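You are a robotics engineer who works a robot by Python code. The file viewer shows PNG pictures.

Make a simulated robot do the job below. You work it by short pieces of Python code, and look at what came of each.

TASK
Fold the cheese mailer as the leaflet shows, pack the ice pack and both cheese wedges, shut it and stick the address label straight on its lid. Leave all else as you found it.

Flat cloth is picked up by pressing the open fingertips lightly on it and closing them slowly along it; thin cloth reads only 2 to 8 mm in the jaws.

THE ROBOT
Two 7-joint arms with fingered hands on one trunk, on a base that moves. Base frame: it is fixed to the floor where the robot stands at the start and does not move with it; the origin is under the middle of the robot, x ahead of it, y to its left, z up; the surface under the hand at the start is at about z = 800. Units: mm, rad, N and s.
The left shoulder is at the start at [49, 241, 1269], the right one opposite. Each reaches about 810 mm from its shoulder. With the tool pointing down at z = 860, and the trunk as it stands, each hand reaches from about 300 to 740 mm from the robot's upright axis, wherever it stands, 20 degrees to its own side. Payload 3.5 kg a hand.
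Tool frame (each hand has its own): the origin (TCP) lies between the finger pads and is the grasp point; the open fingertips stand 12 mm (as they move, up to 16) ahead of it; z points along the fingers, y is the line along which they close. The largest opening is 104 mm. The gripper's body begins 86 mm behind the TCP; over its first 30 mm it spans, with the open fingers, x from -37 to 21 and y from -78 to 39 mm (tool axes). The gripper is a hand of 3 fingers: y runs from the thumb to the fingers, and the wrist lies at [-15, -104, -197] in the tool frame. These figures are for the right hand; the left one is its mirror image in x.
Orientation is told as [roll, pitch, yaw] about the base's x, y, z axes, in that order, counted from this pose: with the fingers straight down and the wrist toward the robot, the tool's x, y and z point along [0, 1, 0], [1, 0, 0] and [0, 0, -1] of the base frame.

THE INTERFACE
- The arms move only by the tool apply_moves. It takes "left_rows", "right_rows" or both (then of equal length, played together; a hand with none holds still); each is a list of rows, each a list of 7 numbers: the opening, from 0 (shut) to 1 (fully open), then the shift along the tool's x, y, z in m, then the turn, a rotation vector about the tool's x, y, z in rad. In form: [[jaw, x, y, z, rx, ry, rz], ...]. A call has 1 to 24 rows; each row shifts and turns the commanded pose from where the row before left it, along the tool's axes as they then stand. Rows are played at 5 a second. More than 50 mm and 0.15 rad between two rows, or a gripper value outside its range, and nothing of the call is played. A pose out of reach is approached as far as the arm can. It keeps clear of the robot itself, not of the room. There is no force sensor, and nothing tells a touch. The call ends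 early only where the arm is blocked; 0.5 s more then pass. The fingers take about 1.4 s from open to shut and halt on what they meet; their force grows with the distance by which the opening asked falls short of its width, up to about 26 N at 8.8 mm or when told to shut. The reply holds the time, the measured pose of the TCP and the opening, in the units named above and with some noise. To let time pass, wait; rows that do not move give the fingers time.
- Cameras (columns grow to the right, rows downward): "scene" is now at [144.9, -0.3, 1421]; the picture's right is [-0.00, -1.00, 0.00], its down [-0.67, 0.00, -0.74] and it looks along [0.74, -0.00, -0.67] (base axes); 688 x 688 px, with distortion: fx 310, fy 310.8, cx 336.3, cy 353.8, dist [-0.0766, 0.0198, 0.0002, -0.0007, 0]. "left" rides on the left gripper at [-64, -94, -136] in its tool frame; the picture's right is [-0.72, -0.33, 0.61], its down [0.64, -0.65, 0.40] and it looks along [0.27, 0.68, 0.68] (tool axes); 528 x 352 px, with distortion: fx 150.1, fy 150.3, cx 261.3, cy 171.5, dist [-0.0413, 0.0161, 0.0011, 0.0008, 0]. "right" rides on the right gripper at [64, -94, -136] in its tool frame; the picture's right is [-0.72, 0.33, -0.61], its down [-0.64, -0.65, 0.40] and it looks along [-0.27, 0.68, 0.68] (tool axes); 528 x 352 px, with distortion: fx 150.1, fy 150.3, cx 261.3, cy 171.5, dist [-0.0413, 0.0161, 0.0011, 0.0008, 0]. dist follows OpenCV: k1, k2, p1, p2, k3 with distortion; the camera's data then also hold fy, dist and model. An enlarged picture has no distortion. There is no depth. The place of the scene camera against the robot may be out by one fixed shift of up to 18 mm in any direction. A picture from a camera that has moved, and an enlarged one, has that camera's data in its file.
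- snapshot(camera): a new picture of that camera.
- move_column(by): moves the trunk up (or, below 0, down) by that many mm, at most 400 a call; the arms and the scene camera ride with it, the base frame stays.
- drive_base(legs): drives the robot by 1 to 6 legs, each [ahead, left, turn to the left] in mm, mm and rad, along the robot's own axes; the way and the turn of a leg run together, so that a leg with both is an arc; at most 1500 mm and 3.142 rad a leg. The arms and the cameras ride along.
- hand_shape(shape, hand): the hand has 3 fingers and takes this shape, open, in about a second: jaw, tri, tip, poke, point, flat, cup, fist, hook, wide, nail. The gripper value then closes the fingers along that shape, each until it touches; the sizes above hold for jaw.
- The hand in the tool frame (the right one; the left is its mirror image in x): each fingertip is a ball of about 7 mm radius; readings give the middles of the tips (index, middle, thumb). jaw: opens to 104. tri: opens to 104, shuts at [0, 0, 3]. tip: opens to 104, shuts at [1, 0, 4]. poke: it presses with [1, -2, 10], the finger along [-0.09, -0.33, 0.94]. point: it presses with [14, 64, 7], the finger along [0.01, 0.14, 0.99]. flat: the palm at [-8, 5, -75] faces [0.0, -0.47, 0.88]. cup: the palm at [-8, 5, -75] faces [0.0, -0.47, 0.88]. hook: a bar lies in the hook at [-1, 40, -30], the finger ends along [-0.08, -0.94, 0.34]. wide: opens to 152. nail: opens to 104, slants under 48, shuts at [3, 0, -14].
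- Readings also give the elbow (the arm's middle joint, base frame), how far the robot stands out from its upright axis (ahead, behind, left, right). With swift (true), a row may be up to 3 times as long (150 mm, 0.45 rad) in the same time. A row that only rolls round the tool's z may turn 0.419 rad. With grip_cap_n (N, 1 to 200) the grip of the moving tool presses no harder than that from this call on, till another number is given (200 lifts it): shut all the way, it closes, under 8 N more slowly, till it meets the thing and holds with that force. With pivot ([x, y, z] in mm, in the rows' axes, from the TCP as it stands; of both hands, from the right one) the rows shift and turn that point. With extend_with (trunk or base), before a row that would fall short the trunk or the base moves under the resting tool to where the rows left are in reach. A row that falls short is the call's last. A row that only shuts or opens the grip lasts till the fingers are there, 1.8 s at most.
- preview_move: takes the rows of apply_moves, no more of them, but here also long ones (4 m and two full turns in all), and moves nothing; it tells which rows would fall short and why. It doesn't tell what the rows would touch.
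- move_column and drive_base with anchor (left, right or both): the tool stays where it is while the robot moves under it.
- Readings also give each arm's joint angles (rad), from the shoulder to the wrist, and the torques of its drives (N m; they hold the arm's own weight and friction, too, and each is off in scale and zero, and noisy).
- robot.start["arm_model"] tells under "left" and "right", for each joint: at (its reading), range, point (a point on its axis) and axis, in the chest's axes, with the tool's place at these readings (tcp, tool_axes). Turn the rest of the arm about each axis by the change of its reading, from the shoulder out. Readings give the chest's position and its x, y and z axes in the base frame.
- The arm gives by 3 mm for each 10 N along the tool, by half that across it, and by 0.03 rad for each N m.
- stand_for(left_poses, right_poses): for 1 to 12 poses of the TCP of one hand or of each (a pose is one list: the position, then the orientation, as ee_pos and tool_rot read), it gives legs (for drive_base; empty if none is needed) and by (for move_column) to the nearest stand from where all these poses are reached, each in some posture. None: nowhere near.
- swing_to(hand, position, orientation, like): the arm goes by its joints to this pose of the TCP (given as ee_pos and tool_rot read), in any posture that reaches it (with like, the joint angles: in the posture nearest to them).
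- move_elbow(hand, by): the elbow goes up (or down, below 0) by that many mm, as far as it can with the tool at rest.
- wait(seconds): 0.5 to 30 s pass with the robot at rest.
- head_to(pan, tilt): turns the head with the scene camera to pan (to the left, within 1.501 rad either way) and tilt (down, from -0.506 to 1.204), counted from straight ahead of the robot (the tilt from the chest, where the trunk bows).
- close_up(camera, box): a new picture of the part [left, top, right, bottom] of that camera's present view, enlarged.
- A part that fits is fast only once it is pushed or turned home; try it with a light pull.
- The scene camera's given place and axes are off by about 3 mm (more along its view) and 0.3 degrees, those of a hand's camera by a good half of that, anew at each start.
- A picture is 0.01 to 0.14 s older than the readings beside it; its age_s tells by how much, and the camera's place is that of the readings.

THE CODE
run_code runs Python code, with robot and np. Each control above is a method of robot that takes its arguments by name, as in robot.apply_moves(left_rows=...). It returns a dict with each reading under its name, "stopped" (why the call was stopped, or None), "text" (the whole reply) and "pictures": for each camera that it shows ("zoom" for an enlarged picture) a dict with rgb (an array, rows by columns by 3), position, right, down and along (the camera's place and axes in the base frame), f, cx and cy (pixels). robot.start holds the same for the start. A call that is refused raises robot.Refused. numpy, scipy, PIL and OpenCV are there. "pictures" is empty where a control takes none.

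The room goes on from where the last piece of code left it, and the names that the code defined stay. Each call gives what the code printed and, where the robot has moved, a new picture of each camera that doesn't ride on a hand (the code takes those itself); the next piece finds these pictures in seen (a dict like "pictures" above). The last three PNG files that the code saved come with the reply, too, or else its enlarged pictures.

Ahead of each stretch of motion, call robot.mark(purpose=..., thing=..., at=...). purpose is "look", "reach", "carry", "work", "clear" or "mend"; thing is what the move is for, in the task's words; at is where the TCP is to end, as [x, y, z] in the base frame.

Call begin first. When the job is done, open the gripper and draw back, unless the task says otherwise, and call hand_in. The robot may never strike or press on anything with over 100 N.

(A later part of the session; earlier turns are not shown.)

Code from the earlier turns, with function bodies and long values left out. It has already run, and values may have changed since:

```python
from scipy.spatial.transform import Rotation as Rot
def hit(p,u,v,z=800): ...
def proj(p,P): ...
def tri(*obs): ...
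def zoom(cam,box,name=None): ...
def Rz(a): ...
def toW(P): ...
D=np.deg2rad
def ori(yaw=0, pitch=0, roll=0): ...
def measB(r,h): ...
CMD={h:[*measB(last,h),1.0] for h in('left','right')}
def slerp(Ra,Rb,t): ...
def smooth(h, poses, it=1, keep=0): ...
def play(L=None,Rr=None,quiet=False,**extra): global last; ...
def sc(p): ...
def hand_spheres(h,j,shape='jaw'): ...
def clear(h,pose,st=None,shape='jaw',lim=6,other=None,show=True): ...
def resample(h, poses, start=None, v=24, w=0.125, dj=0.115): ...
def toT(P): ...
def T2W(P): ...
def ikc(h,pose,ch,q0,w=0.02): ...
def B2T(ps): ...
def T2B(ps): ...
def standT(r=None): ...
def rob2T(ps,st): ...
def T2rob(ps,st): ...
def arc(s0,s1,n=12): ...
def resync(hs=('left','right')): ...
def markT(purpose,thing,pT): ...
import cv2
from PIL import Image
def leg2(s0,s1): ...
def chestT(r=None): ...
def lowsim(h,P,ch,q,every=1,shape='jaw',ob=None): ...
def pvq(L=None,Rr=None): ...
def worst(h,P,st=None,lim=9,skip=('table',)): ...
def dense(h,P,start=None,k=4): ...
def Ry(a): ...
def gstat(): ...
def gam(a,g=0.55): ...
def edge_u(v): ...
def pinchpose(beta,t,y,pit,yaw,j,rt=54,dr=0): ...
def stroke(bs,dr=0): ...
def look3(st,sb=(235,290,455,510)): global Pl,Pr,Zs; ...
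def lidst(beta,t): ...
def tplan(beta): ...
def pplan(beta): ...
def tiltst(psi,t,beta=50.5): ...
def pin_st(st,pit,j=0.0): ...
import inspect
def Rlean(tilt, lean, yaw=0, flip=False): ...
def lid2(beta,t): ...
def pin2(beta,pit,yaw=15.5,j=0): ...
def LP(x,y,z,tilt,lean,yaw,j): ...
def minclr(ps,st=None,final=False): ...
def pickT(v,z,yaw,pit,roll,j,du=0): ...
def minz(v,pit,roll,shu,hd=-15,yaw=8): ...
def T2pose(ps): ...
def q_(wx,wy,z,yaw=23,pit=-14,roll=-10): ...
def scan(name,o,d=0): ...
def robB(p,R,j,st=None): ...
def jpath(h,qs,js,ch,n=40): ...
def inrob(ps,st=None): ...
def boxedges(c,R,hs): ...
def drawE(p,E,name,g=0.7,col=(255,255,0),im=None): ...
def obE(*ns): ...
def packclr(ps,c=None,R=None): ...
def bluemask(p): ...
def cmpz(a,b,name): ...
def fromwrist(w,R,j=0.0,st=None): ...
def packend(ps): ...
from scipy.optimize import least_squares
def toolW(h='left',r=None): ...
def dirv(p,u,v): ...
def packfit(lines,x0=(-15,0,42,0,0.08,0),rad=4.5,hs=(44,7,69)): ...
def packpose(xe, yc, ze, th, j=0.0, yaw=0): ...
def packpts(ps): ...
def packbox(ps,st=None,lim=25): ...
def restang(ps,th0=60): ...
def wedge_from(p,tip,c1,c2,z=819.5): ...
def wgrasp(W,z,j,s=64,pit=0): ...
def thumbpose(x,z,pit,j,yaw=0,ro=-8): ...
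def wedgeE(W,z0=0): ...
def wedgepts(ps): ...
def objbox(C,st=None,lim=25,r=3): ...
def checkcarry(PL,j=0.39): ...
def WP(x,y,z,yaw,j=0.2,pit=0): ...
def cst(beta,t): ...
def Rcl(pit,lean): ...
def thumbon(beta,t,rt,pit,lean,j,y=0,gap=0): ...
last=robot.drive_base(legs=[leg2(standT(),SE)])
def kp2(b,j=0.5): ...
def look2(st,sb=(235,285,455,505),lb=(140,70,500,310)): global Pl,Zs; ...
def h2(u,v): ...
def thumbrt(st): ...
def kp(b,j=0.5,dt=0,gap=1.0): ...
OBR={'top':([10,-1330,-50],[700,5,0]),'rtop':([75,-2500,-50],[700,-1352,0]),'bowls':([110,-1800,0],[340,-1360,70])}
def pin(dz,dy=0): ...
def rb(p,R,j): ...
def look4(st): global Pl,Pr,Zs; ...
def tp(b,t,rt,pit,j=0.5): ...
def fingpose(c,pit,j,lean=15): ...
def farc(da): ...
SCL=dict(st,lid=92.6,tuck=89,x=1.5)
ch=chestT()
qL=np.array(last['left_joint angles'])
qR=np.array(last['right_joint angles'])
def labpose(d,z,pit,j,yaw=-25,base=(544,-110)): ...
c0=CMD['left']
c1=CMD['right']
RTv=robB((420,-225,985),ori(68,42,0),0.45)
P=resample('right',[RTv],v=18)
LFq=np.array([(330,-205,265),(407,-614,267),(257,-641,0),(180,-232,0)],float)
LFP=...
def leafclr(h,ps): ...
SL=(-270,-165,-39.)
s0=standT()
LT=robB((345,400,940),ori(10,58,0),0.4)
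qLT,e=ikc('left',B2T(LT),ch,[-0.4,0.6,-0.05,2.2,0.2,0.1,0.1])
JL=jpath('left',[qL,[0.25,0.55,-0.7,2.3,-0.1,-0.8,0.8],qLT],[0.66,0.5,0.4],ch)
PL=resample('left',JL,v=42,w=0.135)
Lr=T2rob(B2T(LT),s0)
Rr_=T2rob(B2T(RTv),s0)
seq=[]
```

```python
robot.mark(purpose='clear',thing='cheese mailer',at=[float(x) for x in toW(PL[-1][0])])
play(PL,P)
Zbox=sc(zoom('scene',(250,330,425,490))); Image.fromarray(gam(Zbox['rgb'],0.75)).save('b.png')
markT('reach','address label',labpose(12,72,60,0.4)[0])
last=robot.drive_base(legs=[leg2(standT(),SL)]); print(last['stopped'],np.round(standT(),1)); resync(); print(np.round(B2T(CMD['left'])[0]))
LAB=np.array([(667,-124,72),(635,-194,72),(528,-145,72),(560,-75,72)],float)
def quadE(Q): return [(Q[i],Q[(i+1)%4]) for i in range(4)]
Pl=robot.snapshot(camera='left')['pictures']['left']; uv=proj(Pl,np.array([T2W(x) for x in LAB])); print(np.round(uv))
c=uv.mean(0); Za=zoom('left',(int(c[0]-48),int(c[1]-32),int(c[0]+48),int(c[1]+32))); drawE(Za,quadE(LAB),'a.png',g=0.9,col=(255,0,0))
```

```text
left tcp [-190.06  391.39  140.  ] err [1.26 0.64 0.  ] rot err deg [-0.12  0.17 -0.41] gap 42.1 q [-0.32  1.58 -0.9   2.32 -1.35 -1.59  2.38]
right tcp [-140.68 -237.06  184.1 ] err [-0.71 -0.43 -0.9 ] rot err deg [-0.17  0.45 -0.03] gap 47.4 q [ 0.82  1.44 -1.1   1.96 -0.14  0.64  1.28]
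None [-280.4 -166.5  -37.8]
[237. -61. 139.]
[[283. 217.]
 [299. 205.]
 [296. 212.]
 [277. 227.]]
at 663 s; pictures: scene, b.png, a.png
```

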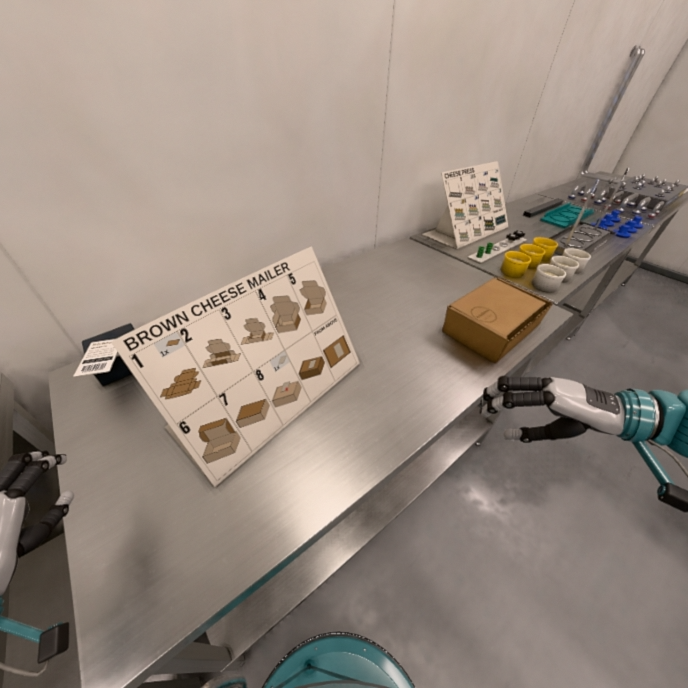

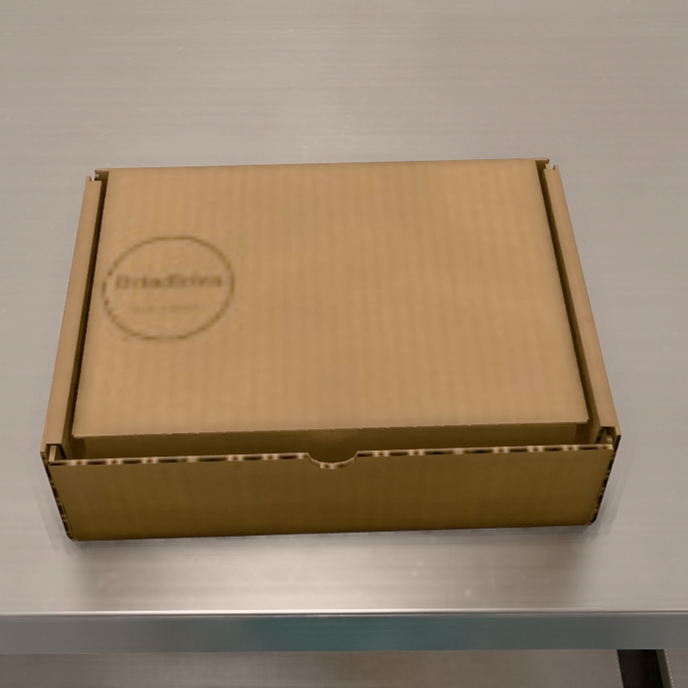

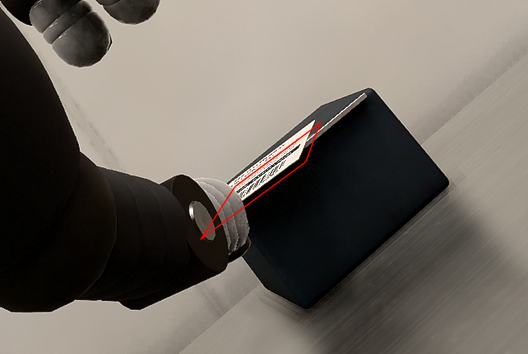

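```python
Zl=sc(zoom('scene',(60,315,140,395))); drawE(Zl,quadE(LAB),'a.png',g=0.9,col=(255,0,0))
Zb=zoom('left',(270,195,318,227)); Image.fromarray(cv2.resize(gam(Zb['rgb'],0.7),None,fx=2,fy=2,interpolation=cv2.INTER_CUBIC)).save('b.png')
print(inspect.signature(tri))
```

```text
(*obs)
at 663 s; pictures: a.png, b.png
```

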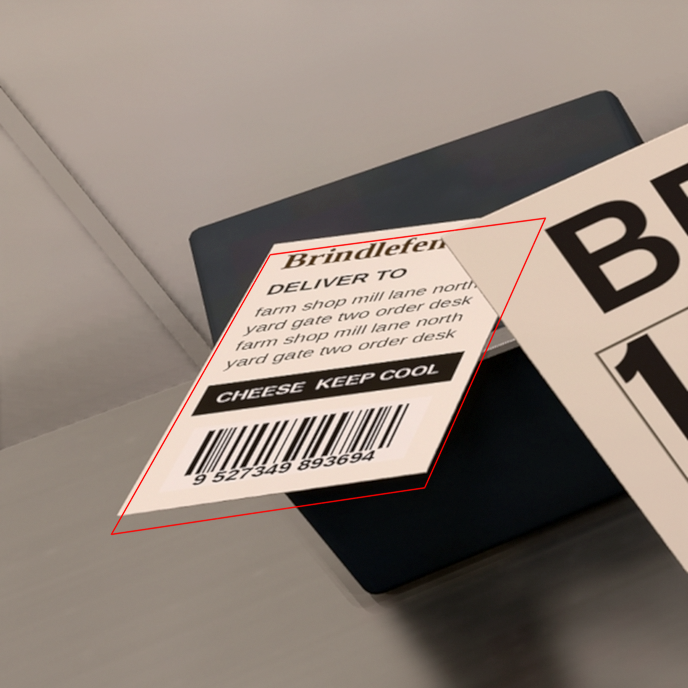

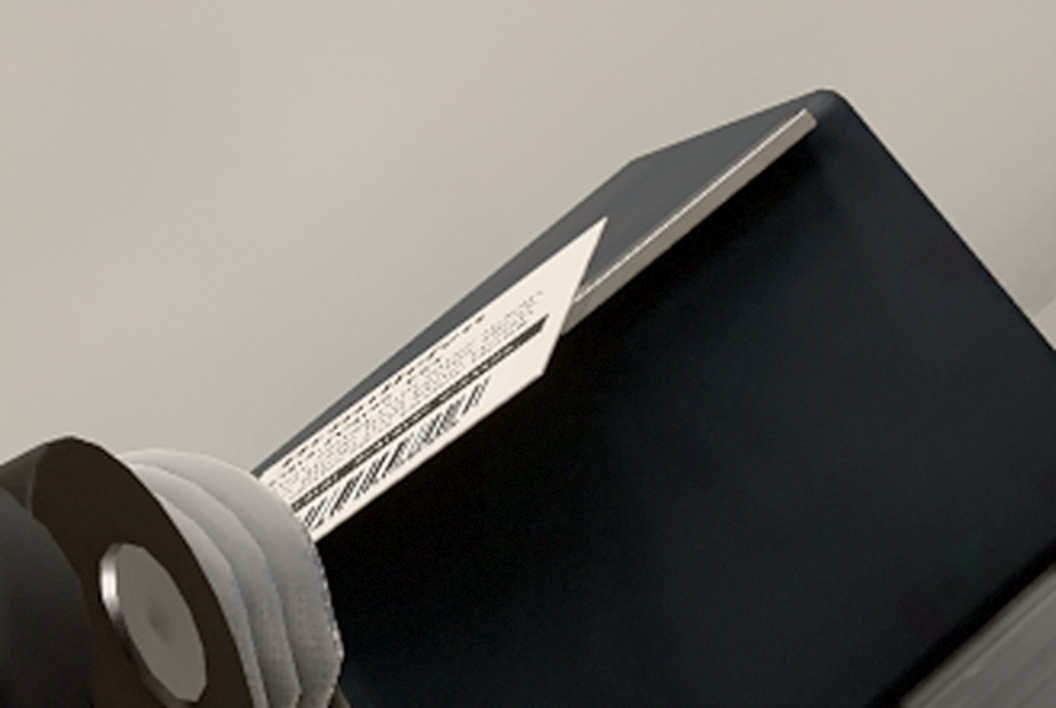

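```python
def raypt(p,u,v): return toT(p['position']), toT(p['position']+dirv(p,u,v)*100)-toT(p['position'])
def tri2(*obs):
    A=np.zeros((3,3)); b=np.zeros(3); rs=[]
    for p,u,v in obs:
        o,d=raypt(p,u,v); d=d/np.linalg.norm(d); M=np.eye(3)-np.outer(d,d); A+=M; b+=M@o; rs.append((o,M))
    x=np.linalg.solve(A,b); return x,[round(float(np.linalg.norm(M@(x-o))),1) for o,M in rs]
FR,e=tri2((Zl,428,472),(Zb,*h2(543,374))); print(np.round(FR,1),e)
zl=FR[2]; cs=[toT(hit(Zl,u,v,800+zl)) for u,v in ((274,243),(428,472),(118,516))]; print(np.round(cs,1))
BL_,FR_,FL_=cs; ax=BL_-FL_; print('len',np.linalg.norm(ax),'w',np.linalg.norm(FR_-FL_),'yaw',np.degrees(np.arctan2(ax[1],ax[0])),np.degrees(np.arctan2(*(FL_-FR_)[[1,0]]))-90)
print('BR hand',np.round(toT(hit(Zb,*h2(607,217),800+zl)),1),'strip',np.round(toT(hit(Zb,*h2(806,109),800+zl-1)),1),np.round(toT(hit(Zl,490,356,800+zl-3)),1))
```

```text
[ 533.3 -145.7   73.6] [1.6, 1.6]
[[ 669.5 -126.3   73.6]
 [ 531.6 -147.3   73.6]
 [ 564.2  -77.8   73.6]]
len 115.91009990325931 w 76.69393120752308 yaw -24.71139303840604 -25.108658942654245
BR hand [ 654.3 -197.9   73.6] strip [ 596.9 -220.4   72.6] [ 577.7 -168.8   70.6]
at 663 s; pictures: none, as the robot has not moved
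```

```python
LB=(548,-112.5); ZL=73.6
LAB=np.array([BL_,BL_+FR_-FL_,FR_,FL_])
def lp(d,z,pit=61,j=0.36): return T2B(labpose(d,z,pit,j,base=LB))
way=[lp(-170,102,60,0.38),lp(-75,79),lp(-32,ZL+0.5)]
PL=smooth('left',resample('left',way,v=36),2)
OBL={'top':([5,-1330,-50],[700,5,0]),'ntop':([20,60,-55],[700,1500,0]),'disp':([578,-222,0],[692,-103,72])}
print(len(PL),pvq(PL+[lp(15,ZL)],None),min(leafclr('left',B2T(x)) for x in PL))
_=lowsim('left',[B2T(x) for x in PL+[lp(15,ZL)]],chestT(),last['left_joint angles'],every=2,ob=OBL)
```

```text
9 every row is in reach (110, 'cam')
0 [-0.28  1.58 -0.86  2.22 -1.3  -1.52  2.45] 0.0 el [ 110.  217. 1175.] {}
2 [-0.2   1.52 -0.79  2.01 -1.26 -1.35  2.57] 0.0 el [ 108.  216. 1160.] {}
4 [-0.06  1.39 -0.73  1.77 -1.3  -1.13  2.64] 0.0 el [ 103.  211. 1124.] {'top': ('cam', 68), 'ntop': ('flange', 62)}
6 [ 0.16  1.2  -0.73  1.5  -1.42 -0.91  2.7 ] 0.0 el [ 107.  185. 1074.] {'top': ('flange', 50), 'ntop': ('flange', 47)}
8 [ 0.43  1.02 -0.8   1.17 -1.6  -0.74  2.84] 0.0 el [ 126.  134. 1038.] {'top': ('flange', 32), 'ntop': ('flange', 46), 'disp': ('mtip', 42)}
9 [ 0.72  0.93 -1.08  0.9  -1.62 -0.74  2.98] 1.2 el [ 155.   86. 1042.] {'top': ('flange', 31), 'ntop': ('flange', 58), 'disp': ('mtip', 17)}
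at 663 s; pictures: scene
```

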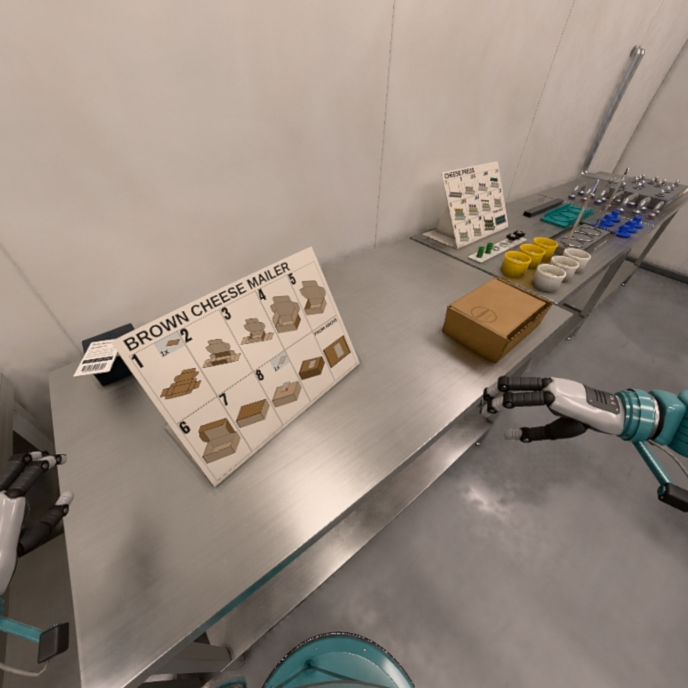

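```python
SM=(-400,-1120,0.)
def atstand(psB,st_): r=T2rob(B2T(psB),st_); return robB(r[0]+[0,0,800],r[1],psB[2])
CARRY=robB((420,250,985),ori(0,80,0),0.0)
place=[atstand([np.array([-75,-21,150.]),ori(0,80,0),0],SM),atstand([np.array([-42,-21,103.]),ori(0,80,0),0],SM),atstand([np.array([-90,-21,108.]),ori(0,78,0),0.3],SM),atstand([np.array([-20,-21,100.]),ori(0,30,0),0.3],SM)]
print([inrob(x).tolist() for x in place])
seq=PL[::2]+[lp(15,ZL),lp(15,ZL+30,66,0),lp(-60,135,72,0),lp(-200,170,78,0),CARRY]+place
print(len(seq),pvq(seq,None)[:330])
print(np.round(toT(last['left_elbow'])+[0,0,800]))
```

```text
[[463.0, 49.0, 950.0], [496.0, 50.0, 903.0], [448.0, 49.0, 908.0], [518.0, 51.0, 900.0]]
14 every row is in reach
[ 112.  219. 1173.]
at 663 s; pictures: scene
```

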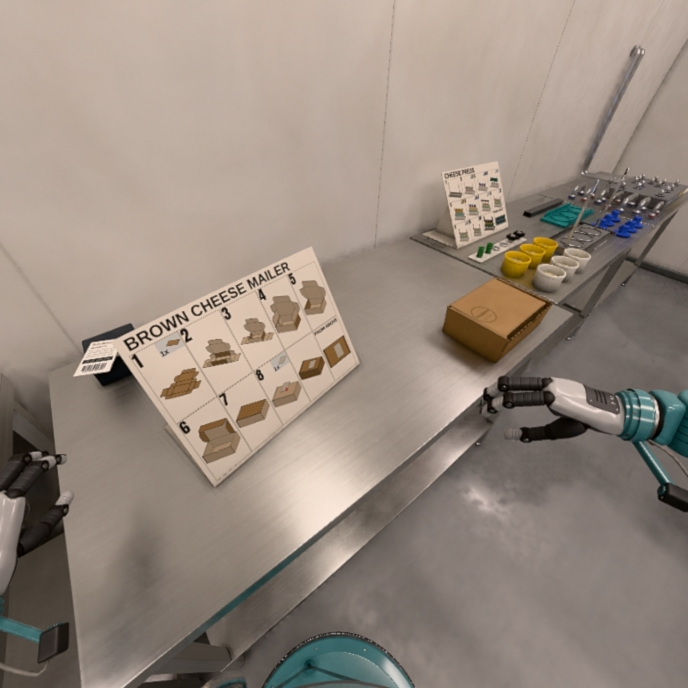

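```python
markT('reach','address label',B2T(lp(15,ZL))[0])
play(PL,None)
Za=zoom('left',(230,130,410,250)); drawE(Za,quadE(LAB),'a.png',g=0.7,col=(255,0,0))
Image.fromarray(cv2.resize(gam(Za['rgb'],0.7),None,fx=2,fy=2,interpolation=cv2.INTER_CUBIC)).save('b.png')
Zl=sc(zoom('scene',(40,320,140,420))); drawE(Zl,quadE(LAB),'c.png',g=0.9,col=(255,0,0))
```

```text
left tcp [415.88 931.98  76.  ] err [ 0.73 -2.25  0.3 ] rot err deg [-0.06  0.2   0.11] gap 38.1 q [ 0.41  1.   -0.73  1.18 -1.62 -0.71  2.83]
right tcp [-206.74  450.85  183.6 ] err [-0.42 -0.47 -0.8 ] rot err deg [0. 0. 0.] gap 47.4 q [ 0.82  1.44 -1.1   1.96 -0.14  0.64  1.28]
at 665 s; pictures: scene, a.png, b.png, c.png
```

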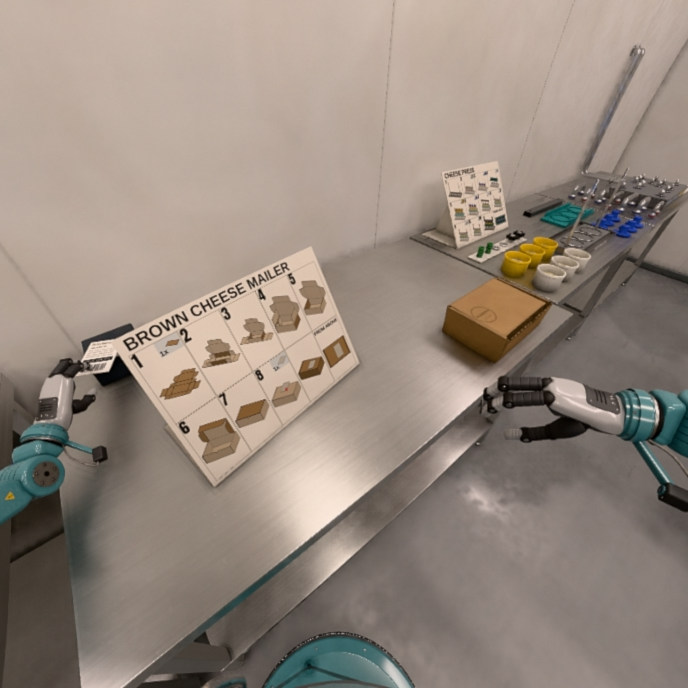

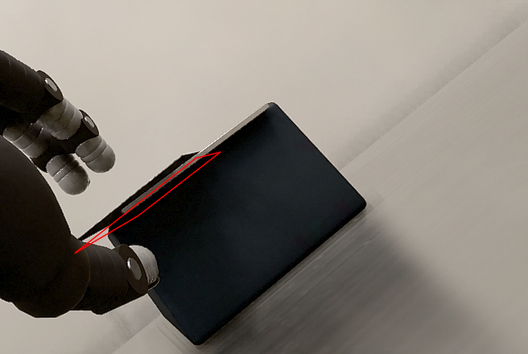

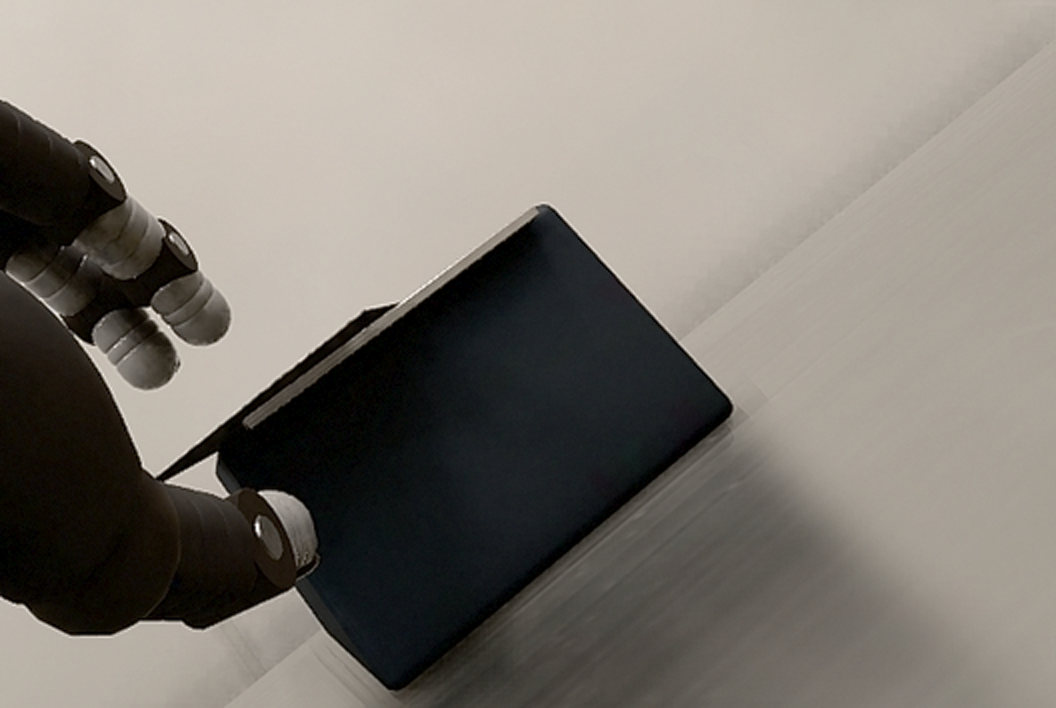

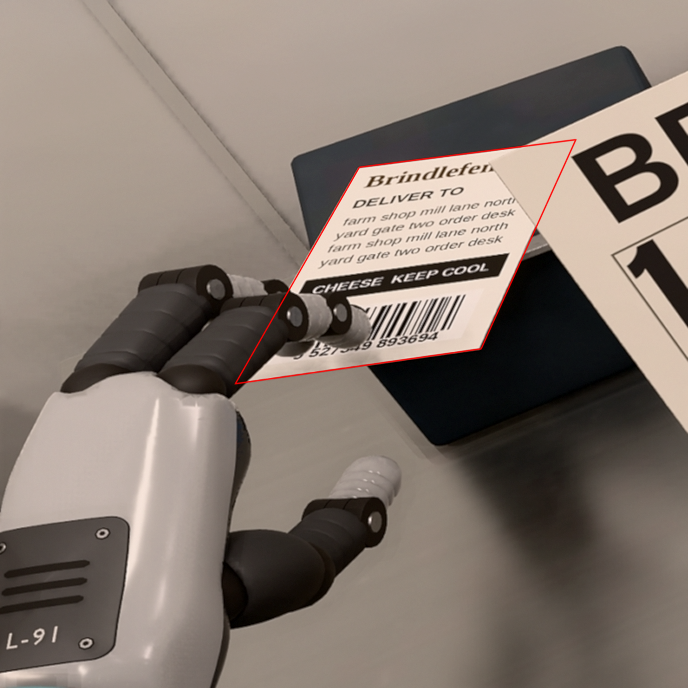

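```python
print(tri2((Za,182.5,155),(Zb,*h2(543,374))), tri2((Za,182.5,155),(Zl,481,349)), tri2((Za,182.5,155),(Zl,481,349),(Zb,*h2(543,374))))
print('strip right end',tri2((Za,268,104.5),(Zb,*h2(806,109))))
print('disp bottom right',np.round(toT(hit(Za,367,205,800)),1),'bottom left',np.round(toT(hit(Za,198,345,800)),1))
pm,Rm=measB(last,'left'); mT=B2T([pm,Rm,0]); tipsT=np.array(last['left_fingertips'])@mT[1].T+mT[0]; print(np.round(tipsT,1))
print('tips in scene',np.round(proj(Zl,np.array([T2W(x) for x in tipsT]))))
```

```text
(array([ 518.22, -140.3 ,   76.61]), [0.7, 0.7]) (array([ 529.71, -145.37,   76.48]), [2.8, 2.8]) (array([ 530.5 , -144.81,   75.75]), [2.7, 3.0, 1.4])
strip right end (array([ 570.83, -211.49,   75.65]), [0.2, 0.2])
disp bottom right [ 590.5 -225.     0. ] bottom left [ 589.5 -102.2    0. ]
[[ 529.4 -111.7   96.5]
 [ 537.   -96.7   97.1]
 [ 507.3  -95.6   50.5]]
tips in scene [[324. 352.]
 [268. 358.]
 [355. 505.]]
at 665 s; pictures: none, as the robot has not moved
```

```python
LB=(545.5-2.1,-110-4.5); ZL=76.0
PL=[lp(-12,ZL,61,0.35),lp(4,ZL,61,0.33),lp(13,ZL,61,0.3)]
play(PL,None,quiet=True); gstat()
Za=zoom('left',(230,150,350,230)); Image.fromarray(cv2.resize(gam(Za['rgb'],0.55),None,fx=2,fy=2,interpolation=cv2.INTER_CUBIC)).save('b.png')
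Zl=sc(zoom('scene',(55,330,125,400))); Image.fromarray(gam(Zl['rgb'],0.8)).save('c.png')
```

```text
left [[-6.1, 21.9, 3.5], [11.1, 23.9, 4.5], [-0.5, -23.0, 3.5]] 31.7 err [-0.5 -2.   0.6] [-0.1  0.1  0.2] [ 0.59  0.9  -0.8   0.97 -1.76 -0.65  2.95]
right [[5.6, 30.4, 4.3], [-10.6, 30.0, 4.6], [-0.2, -31.1, 3.2]] 47.4 err [-0.3 -0.4 -0.9] [0. 0. 0.] [ 0.82  1.44 -1.1   1.96 -0.14  0.64  1.28]
at 666 s; pictures: scene, b.png, c.png
```

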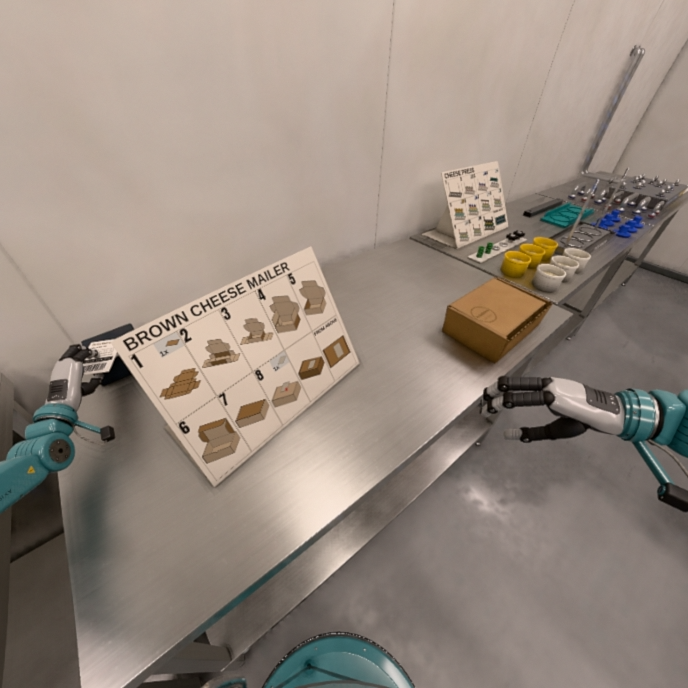

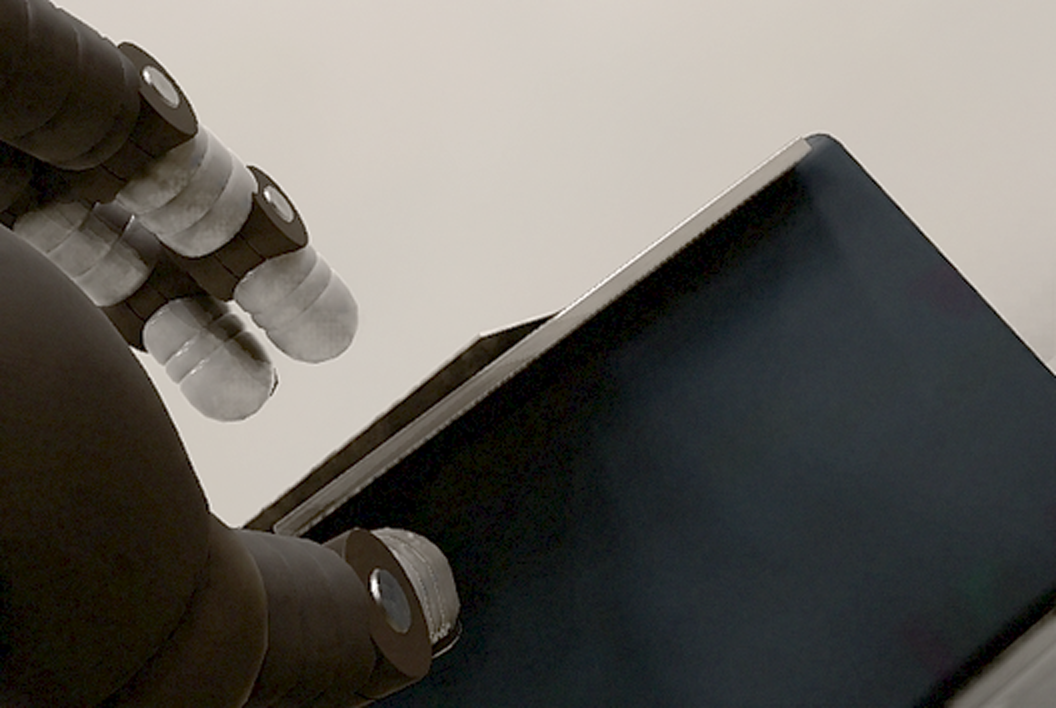

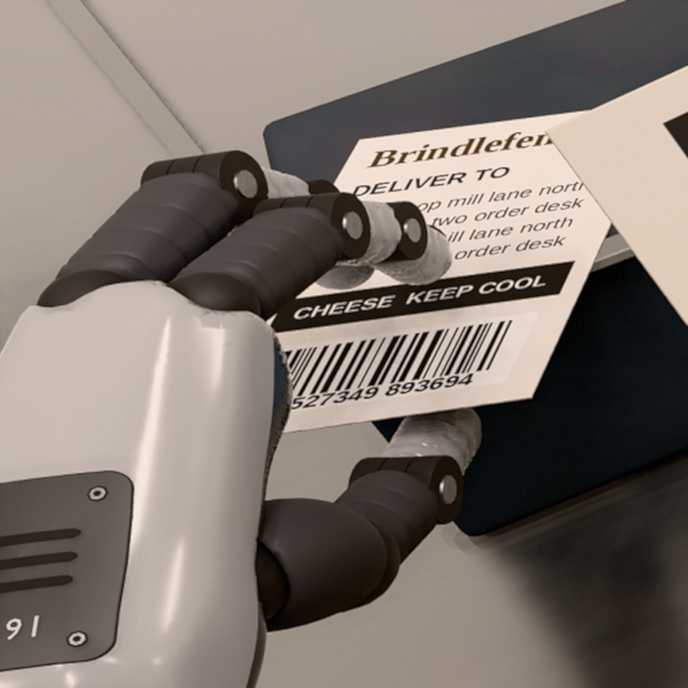

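```python
Za2=Za; FRn,e=tri2((Za2,*h2(480,335)),(Zl,533,400)); print(np.round(FRn,1),e)
pm,Rm=measB(last,'left'); mT=B2T([pm,Rm,0]); pc_=mT[0]+mT[1]@np.array([0,0,3.3]); print('pinch centre rel. FR (along, left, up)',np.round(Rz(D(25))@(pc_-FRn),1))
```

```text
[ 531.3 -144.5   74.7] [2.7, 2.7]
pinch centre rel. FR (along, left, up) [11.7 30.3  1.9]
at 666 s; pictures: none, as the robot has not moved
```

```python
PL=[lp(14.5,ZL+0.5,61,0.19),lp(15,ZL+1.5,61,0.1),lp(15,ZL+1.5,61,0.0)]
play(PL,None,quiet=True,grip_cap_n=16); gstat()
Za=zoom('left',(230,150,350,230)); Image.fromarray(cv2.resize(gam(Za['rgb'],0.55),None,fx=2,fy=2,interpolation=cv2.INTER_CUBIC)).save('b.png')
Zl=sc(zoom('scene',(55,330,125,400))); Image.fromarray(gam(Zl['rgb'],0.8)).save('c.png')
```

```text
left [[-5.5, 5.1, 3.1], [11.0, 6.0, 4.4], [-0.1, -8.5, 1.8]] 3.1 err [-0.2 -0.   2.7] [-0.1  0.   0.1] [ 0.6   0.9  -0.81  0.96 -1.76 -0.65  2.96]
right [[5.6, 30.4, 4.3], [-10.6, 30.0, 4.6], [-0.2, -31.1, 3.2]] 47.4 err [-0.5 -0.5 -0.9] [ 0.1 -0.1 -0. ] [ 0.82  1.44 -1.1   1.96 -0.14  0.64  1.28]
at 668 s; pictures: scene, b.png, c.png
```

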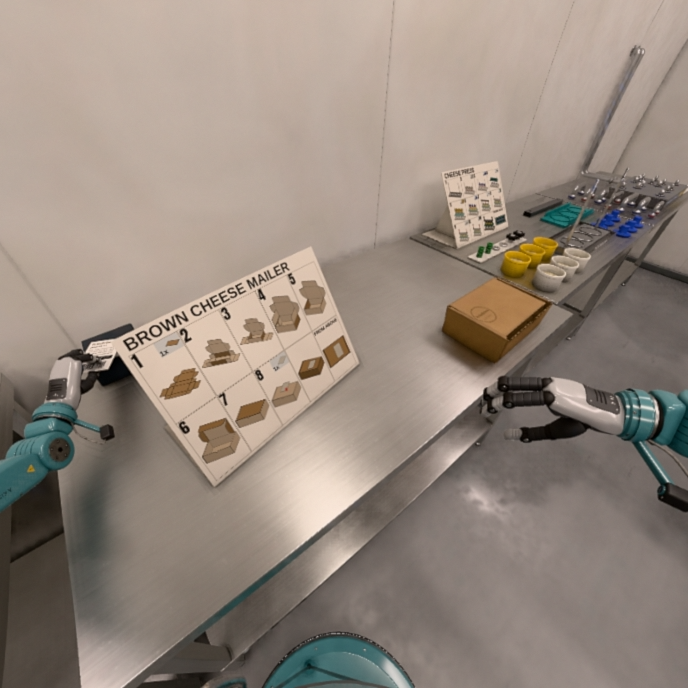

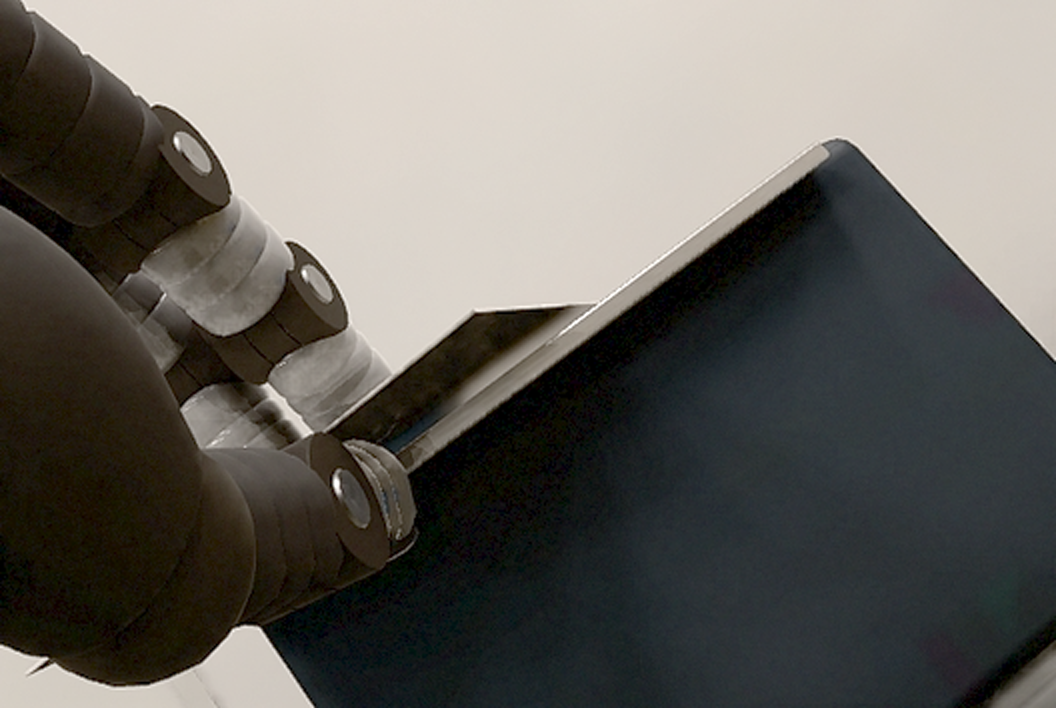

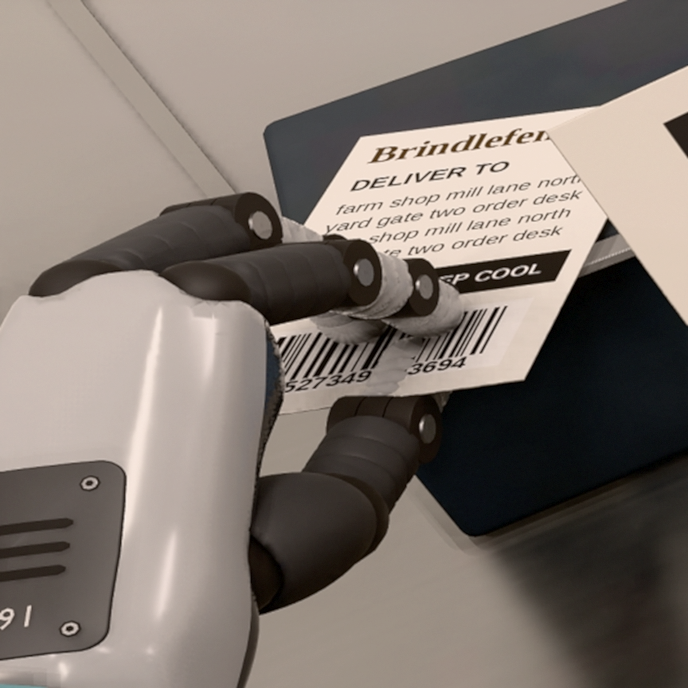

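```python
PL=[lp(15,84,62,0),lp(14,95,64.5,0),lp(12,108,67.5,0),lp(6,123,70.5,0),lp(-6,138,73,0),lp(-22,150,75,0)]
print(pvq(PL,None)); _=lowsim('left',[B2T(x) for x in PL],chestT(),last['left_joint angles'],every=2,ob=OBL)
markT('carry','address label',B2T(PL[-1])[0])
play(PL,None,quiet=True); gstat()
Za=zoom('left',(220,140,370,240)); Image.fromarray(cv2.resize(gam(Za['rgb'],0.55),None,fx=2,fy=2,interpolation=cv2.INTER_CUBIC)).save('b.png')
Zl=sc(zoom('scene',(30,305,130,405))); Image.fromarray(gam(Zl['rgb'],0.8)).save('c.png')
```

```text
every row is in reach
0 [ 0.6   0.9  -0.81  0.96 -1.77 -0.66  2.97] 0.0 el [ 141.   93. 1028.] {'top': ('flange', 38), 'ntop': ('flange', 64), 'disp': ('mtip', 15)}
2 [ 0.58  0.91 -0.79  0.98 -1.79 -0.75  2.97] 0.0 el [ 140.   97. 1029.] {'top': ('flange', 40), 'ntop': ('flange', 65), 'disp': ('ttip', 32)}
4 [ 0.5   0.97 -0.74  1.12 -1.74 -0.85  2.91] 0.0 el [ 132.  118. 1035.] {'top': ('flange', 49), 'ntop': ('flange', 68), 'disp': ('ttip', 65)}
5 [ 0.43  1.02 -0.71  1.21 -1.7  -0.9   2.86] 0.0 el [ 126.  133. 1040.] {'top': ('flange', 53), 'ntop': ('flange', 69)}
left [[-4.2, 3.6, 3.0], [9.9, 4.0, 3.1], [-0.9, -6.4, 1.0]] 1.6 err [ 0.6 -1.1  0.2] [0.1 0.1 0.2] [ 0.43  1.02 -0.7   1.22 -1.69 -0.89  2.85]
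right [[5.6, 30.4, 4.3], [-10.6, 30.0, 4.6], [-0.2, -31.1, 3.2]] 47.4 err [-0.3 -0.5 -1. ] [0. 0. 0.] [ 0.82  1.44 -1.1   1.96 -0.14  0.64  1.28]
at 670 s; pictures: scene, b.png, c.png
```

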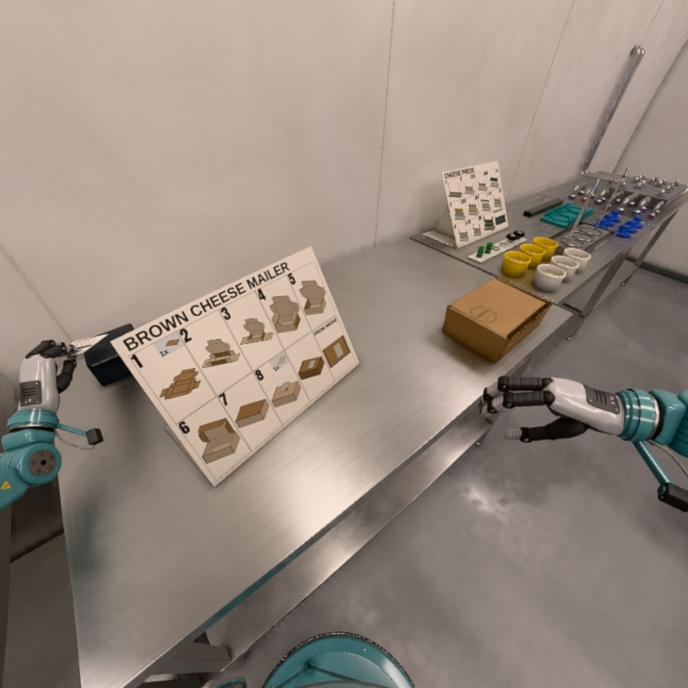

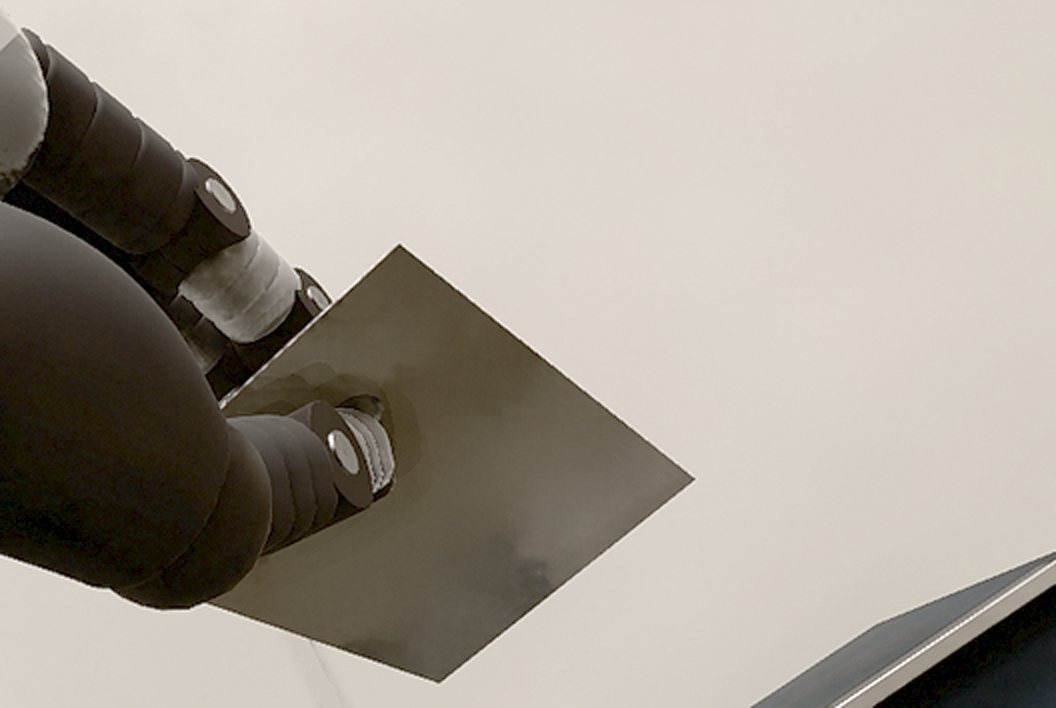

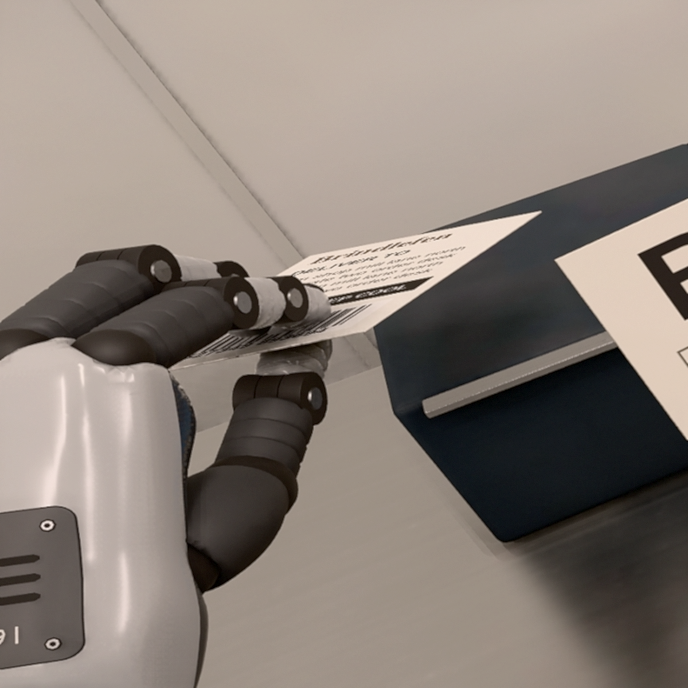

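```python
LW,LL=38.4,58.0
LCN={'nr':(-LW,0,-LL),'fr':(-LW,0,LL),'fl':(LW,0,LL),'nl':(LW,0,-LL)}
def labfit(obs,x0=(5,0,45,0,0,0),prior=0.5):
    pw,Rw=toolW()
    def res(x):
        R=Rot.from_rotvec(x[3:]).as_matrix(); o=[]
        for (p,u,v),k,w in obs:
            X=pw+Rw@(x[:3]+R@np.array(LCN[k]))-p['position']; d=dirv(p,u,v); o+=list(w*(X-d*(X@d)))
        o.append(prior*(R.T@(np.array([0,-1,2.5])-x[:3]))[1]); return o
    f=least_squares(res,np.array(x0,float),x_scale=[1,1,1,.02,.02,.02]); r=f.fun[:-1].reshape(-1,3)
    print(np.round(f.x[:3],1),np.round(np.degrees(f.x[3:]),1),np.round(np.linalg.norm(r,axis=1),1),round(f.fun[-1],1)); return f.x[:3],Rot.from_rotvec(f.x[3:]).as_matrix()
ob=[((Za,*h2(399,244)),'nr',1),((Za,*h2(694,479)),'fr',1),((Za,*h2(439,682)),'fl',1),((Zl,541,211),'fr',.3),((Zl,373,328),'nr',.3),((Zl,170,368),'nl',.3)]
LBc,LBR=labfit(ob); _=labfit(ob[:3])
Zlab0=Za
```

```text
[ 5.7  0.  40.9] [ 4.2  1.5 -5.1] [2.3 0.3 1.  1.3 1.8 7.1] -2.1
[ 5.3 -2.7 34.8] [ 3.6  0.6 -3.9] [0.2 0.5 0.4] -0.3
at 670 s; pictures: none, as the robot has not moved
```

```python
LBc=np.array([5.5,-1.3,38.]); LBR=Rot.from_rotvec(np.radians([3.9,1.0,-4.5])).as_matrix()
def labpts(ps): return ps[0]+(LBc+np.array([[x,0,z] for x in (-LW,0,LW) for z in (-LL,0,LL)])@LBR.T)@ps[1].T
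def leaf2(ps): return min(leafclr('left',ps)[0],int(np.linalg.norm(labpts(ps)[:,None]-LFP[None],axis=2).min()))
s0=standT(); SM=(-400,-1185,0.); ch=chestT(); qL=np.array(last['left_joint angles'])
for pR,yaw in (((345,400,990),10),((330,380,1010),5),((350,380,1050),0)):
    C_=robB(pR,ori(yaw,76,0),0.0); Lr=T2rob(B2T(C_),s0)
    PLc=smooth('left',resample('left',[C_],v=36),0)
    print(pR,min(leaf2(B2T(x)) for x in PLc),[leaf2(rob2T(Lr,st_)) for st_ in list(arc(s0,SM))[:6]],pvq(PLc,None)[:80],np.round(ikc('left',B2T(C_),ch,qL)[0],2))
```

```text
(345, 400, 990) 84 [84, 34, 32, 45, 78, 113] every row is in reach [-0.07  1.52 -1.12  2.24 -1.57 -1.78  2.37]
(330, 380, 1010) 67 [67, 46, 56, 73, 109, 143] every row is in reach [-0.05  1.59 -1.21  2.33 -1.65 -1.79  2.37]
(350, 380, 1050) 47 [51, 45, 49, 81, 116, 149] every row is in reach [ 0.12  1.75 -1.28  2.4  -1.6  -1.69  2.49]
at 670 s; pictures: scene
```

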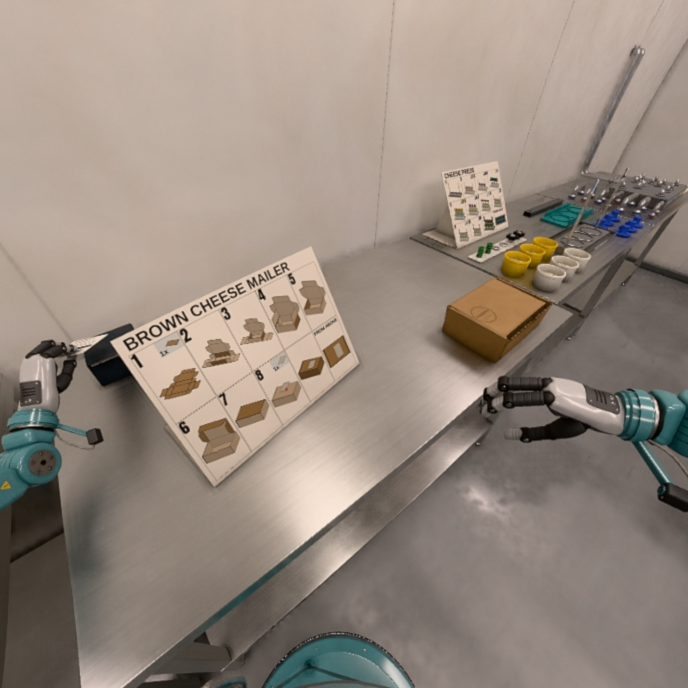

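```python
C_=robB((305,385,1000),ori(2,76,0),0.0); Lr=T2rob(B2T(C_),s0)
PLc=smooth('left',resample('left',[lp(-130,175,76,0),C_],v=34),2)
print(len(PLc),min(leaf2(B2T(x)) for x in PLc),[leaf2(rob2T(Lr,st_)) for st_ in list(arc(s0,SM))[:7]])
place=[atstand([np.array([-110,60,200.]),ori(0,66,0),0],SM),atstand([np.array([-15,-21,140.]),ori(0,52,0),0],SM),atstand([np.array([-40,-21,115.]),ori(0,42,0),0.4],SM),atstand([np.array([-20,-21,100.]),ori(0,25,0),0.3],SM)]
print(pvq(PLc+place,None)[:250]); _=lowsim('left',[B2T(x) for x in PLc],ch,qL,every=4,ob=OBL)
print([clear('right',T2B(rob2T(T2rob(B2T(CMD['right']),s0),st_)),SCL,lim=40,show=False) for st_ in list(arc(s0,SM))[-6:]])
```

```text
10 84 [87, 66, 72, 84, 120, 155, 187]
every row is in reach
0 [ 0.29  1.12 -0.67  1.39 -1.6  -0.97  2.78] 0.0 el [ 115.  162. 1057.] {'top': ('flange', 60), 'ntop': ('flange', 68)}
4 [-0.12  1.48 -0.73  1.9  -1.42 -1.45  2.66] 0.0 el [ 108.  213. 1150.] {}
8 [-0.33  1.62 -0.94  2.22 -1.64 -1.8   2.5 ] 0.0 el [ 112.  214. 1184.] {}
9 [-0.37  1.61 -0.99  2.27 -1.74 -1.86  2.44] 0.0 el [ 109.  216. 1183.] {}
[{}, {}, {}, {}, {}, {}]
at 670 s; pictures: scene
```

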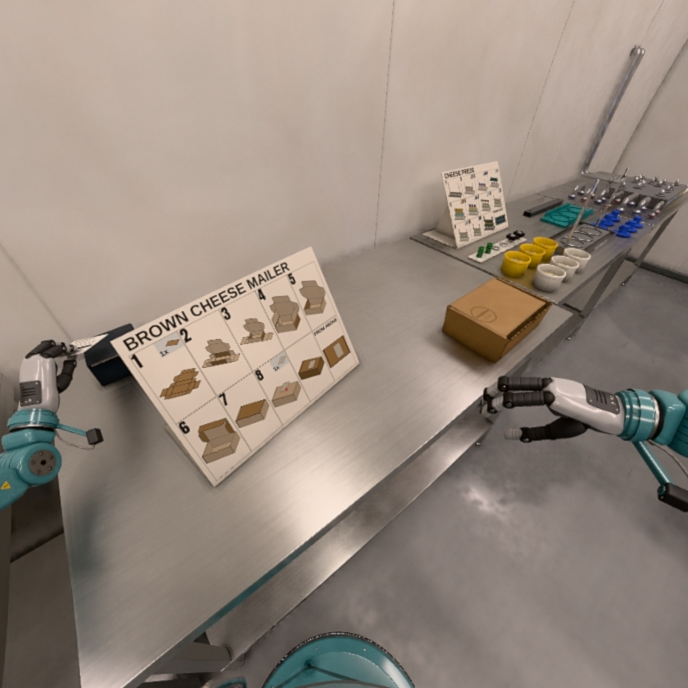

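```python
robot.mark(purpose='carry',thing='address label',at=[float(x) for x in toW([-15,-21,140])])
play(PLc,None,quiet=True); gstat()
Zlab1=zoom('left',(220,140,370,240)); Image.fromarray(cv2.resize(gam(Zlab1['rgb'],0.55),None,fx=2,fy=2,interpolation=cv2.INTER_CUBIC)).save('a.png')
Zd=sc(zoom('scene',(60,310,150,400))); Image.fromarray(gam(Zd['rgb'],0.8)).save('b.png')
```

```text
left [[-4.2, 3.6, 3.0], [9.9, 4.0, 3.1], [-0.9, -6.4, 1.0]] 1.6 err [-1.5 -0.6  2.7] [ 0.2 -0.1  0.1] [-0.48  1.62 -0.9   2.28 -1.74 -1.87  2.43]
right [[5.6, 30.4, 4.3], [-10.6, 30.0, 4.6], [-0.2, -31.1, 3.2]] 47.4 err [-0.3 -0.5 -0.9] [0. 0. 0.] [ 0.82  1.44 -1.1   1.96 -0.14  0.64  1.28]
at 673 s; pictures: scene, a.png, b.png
```

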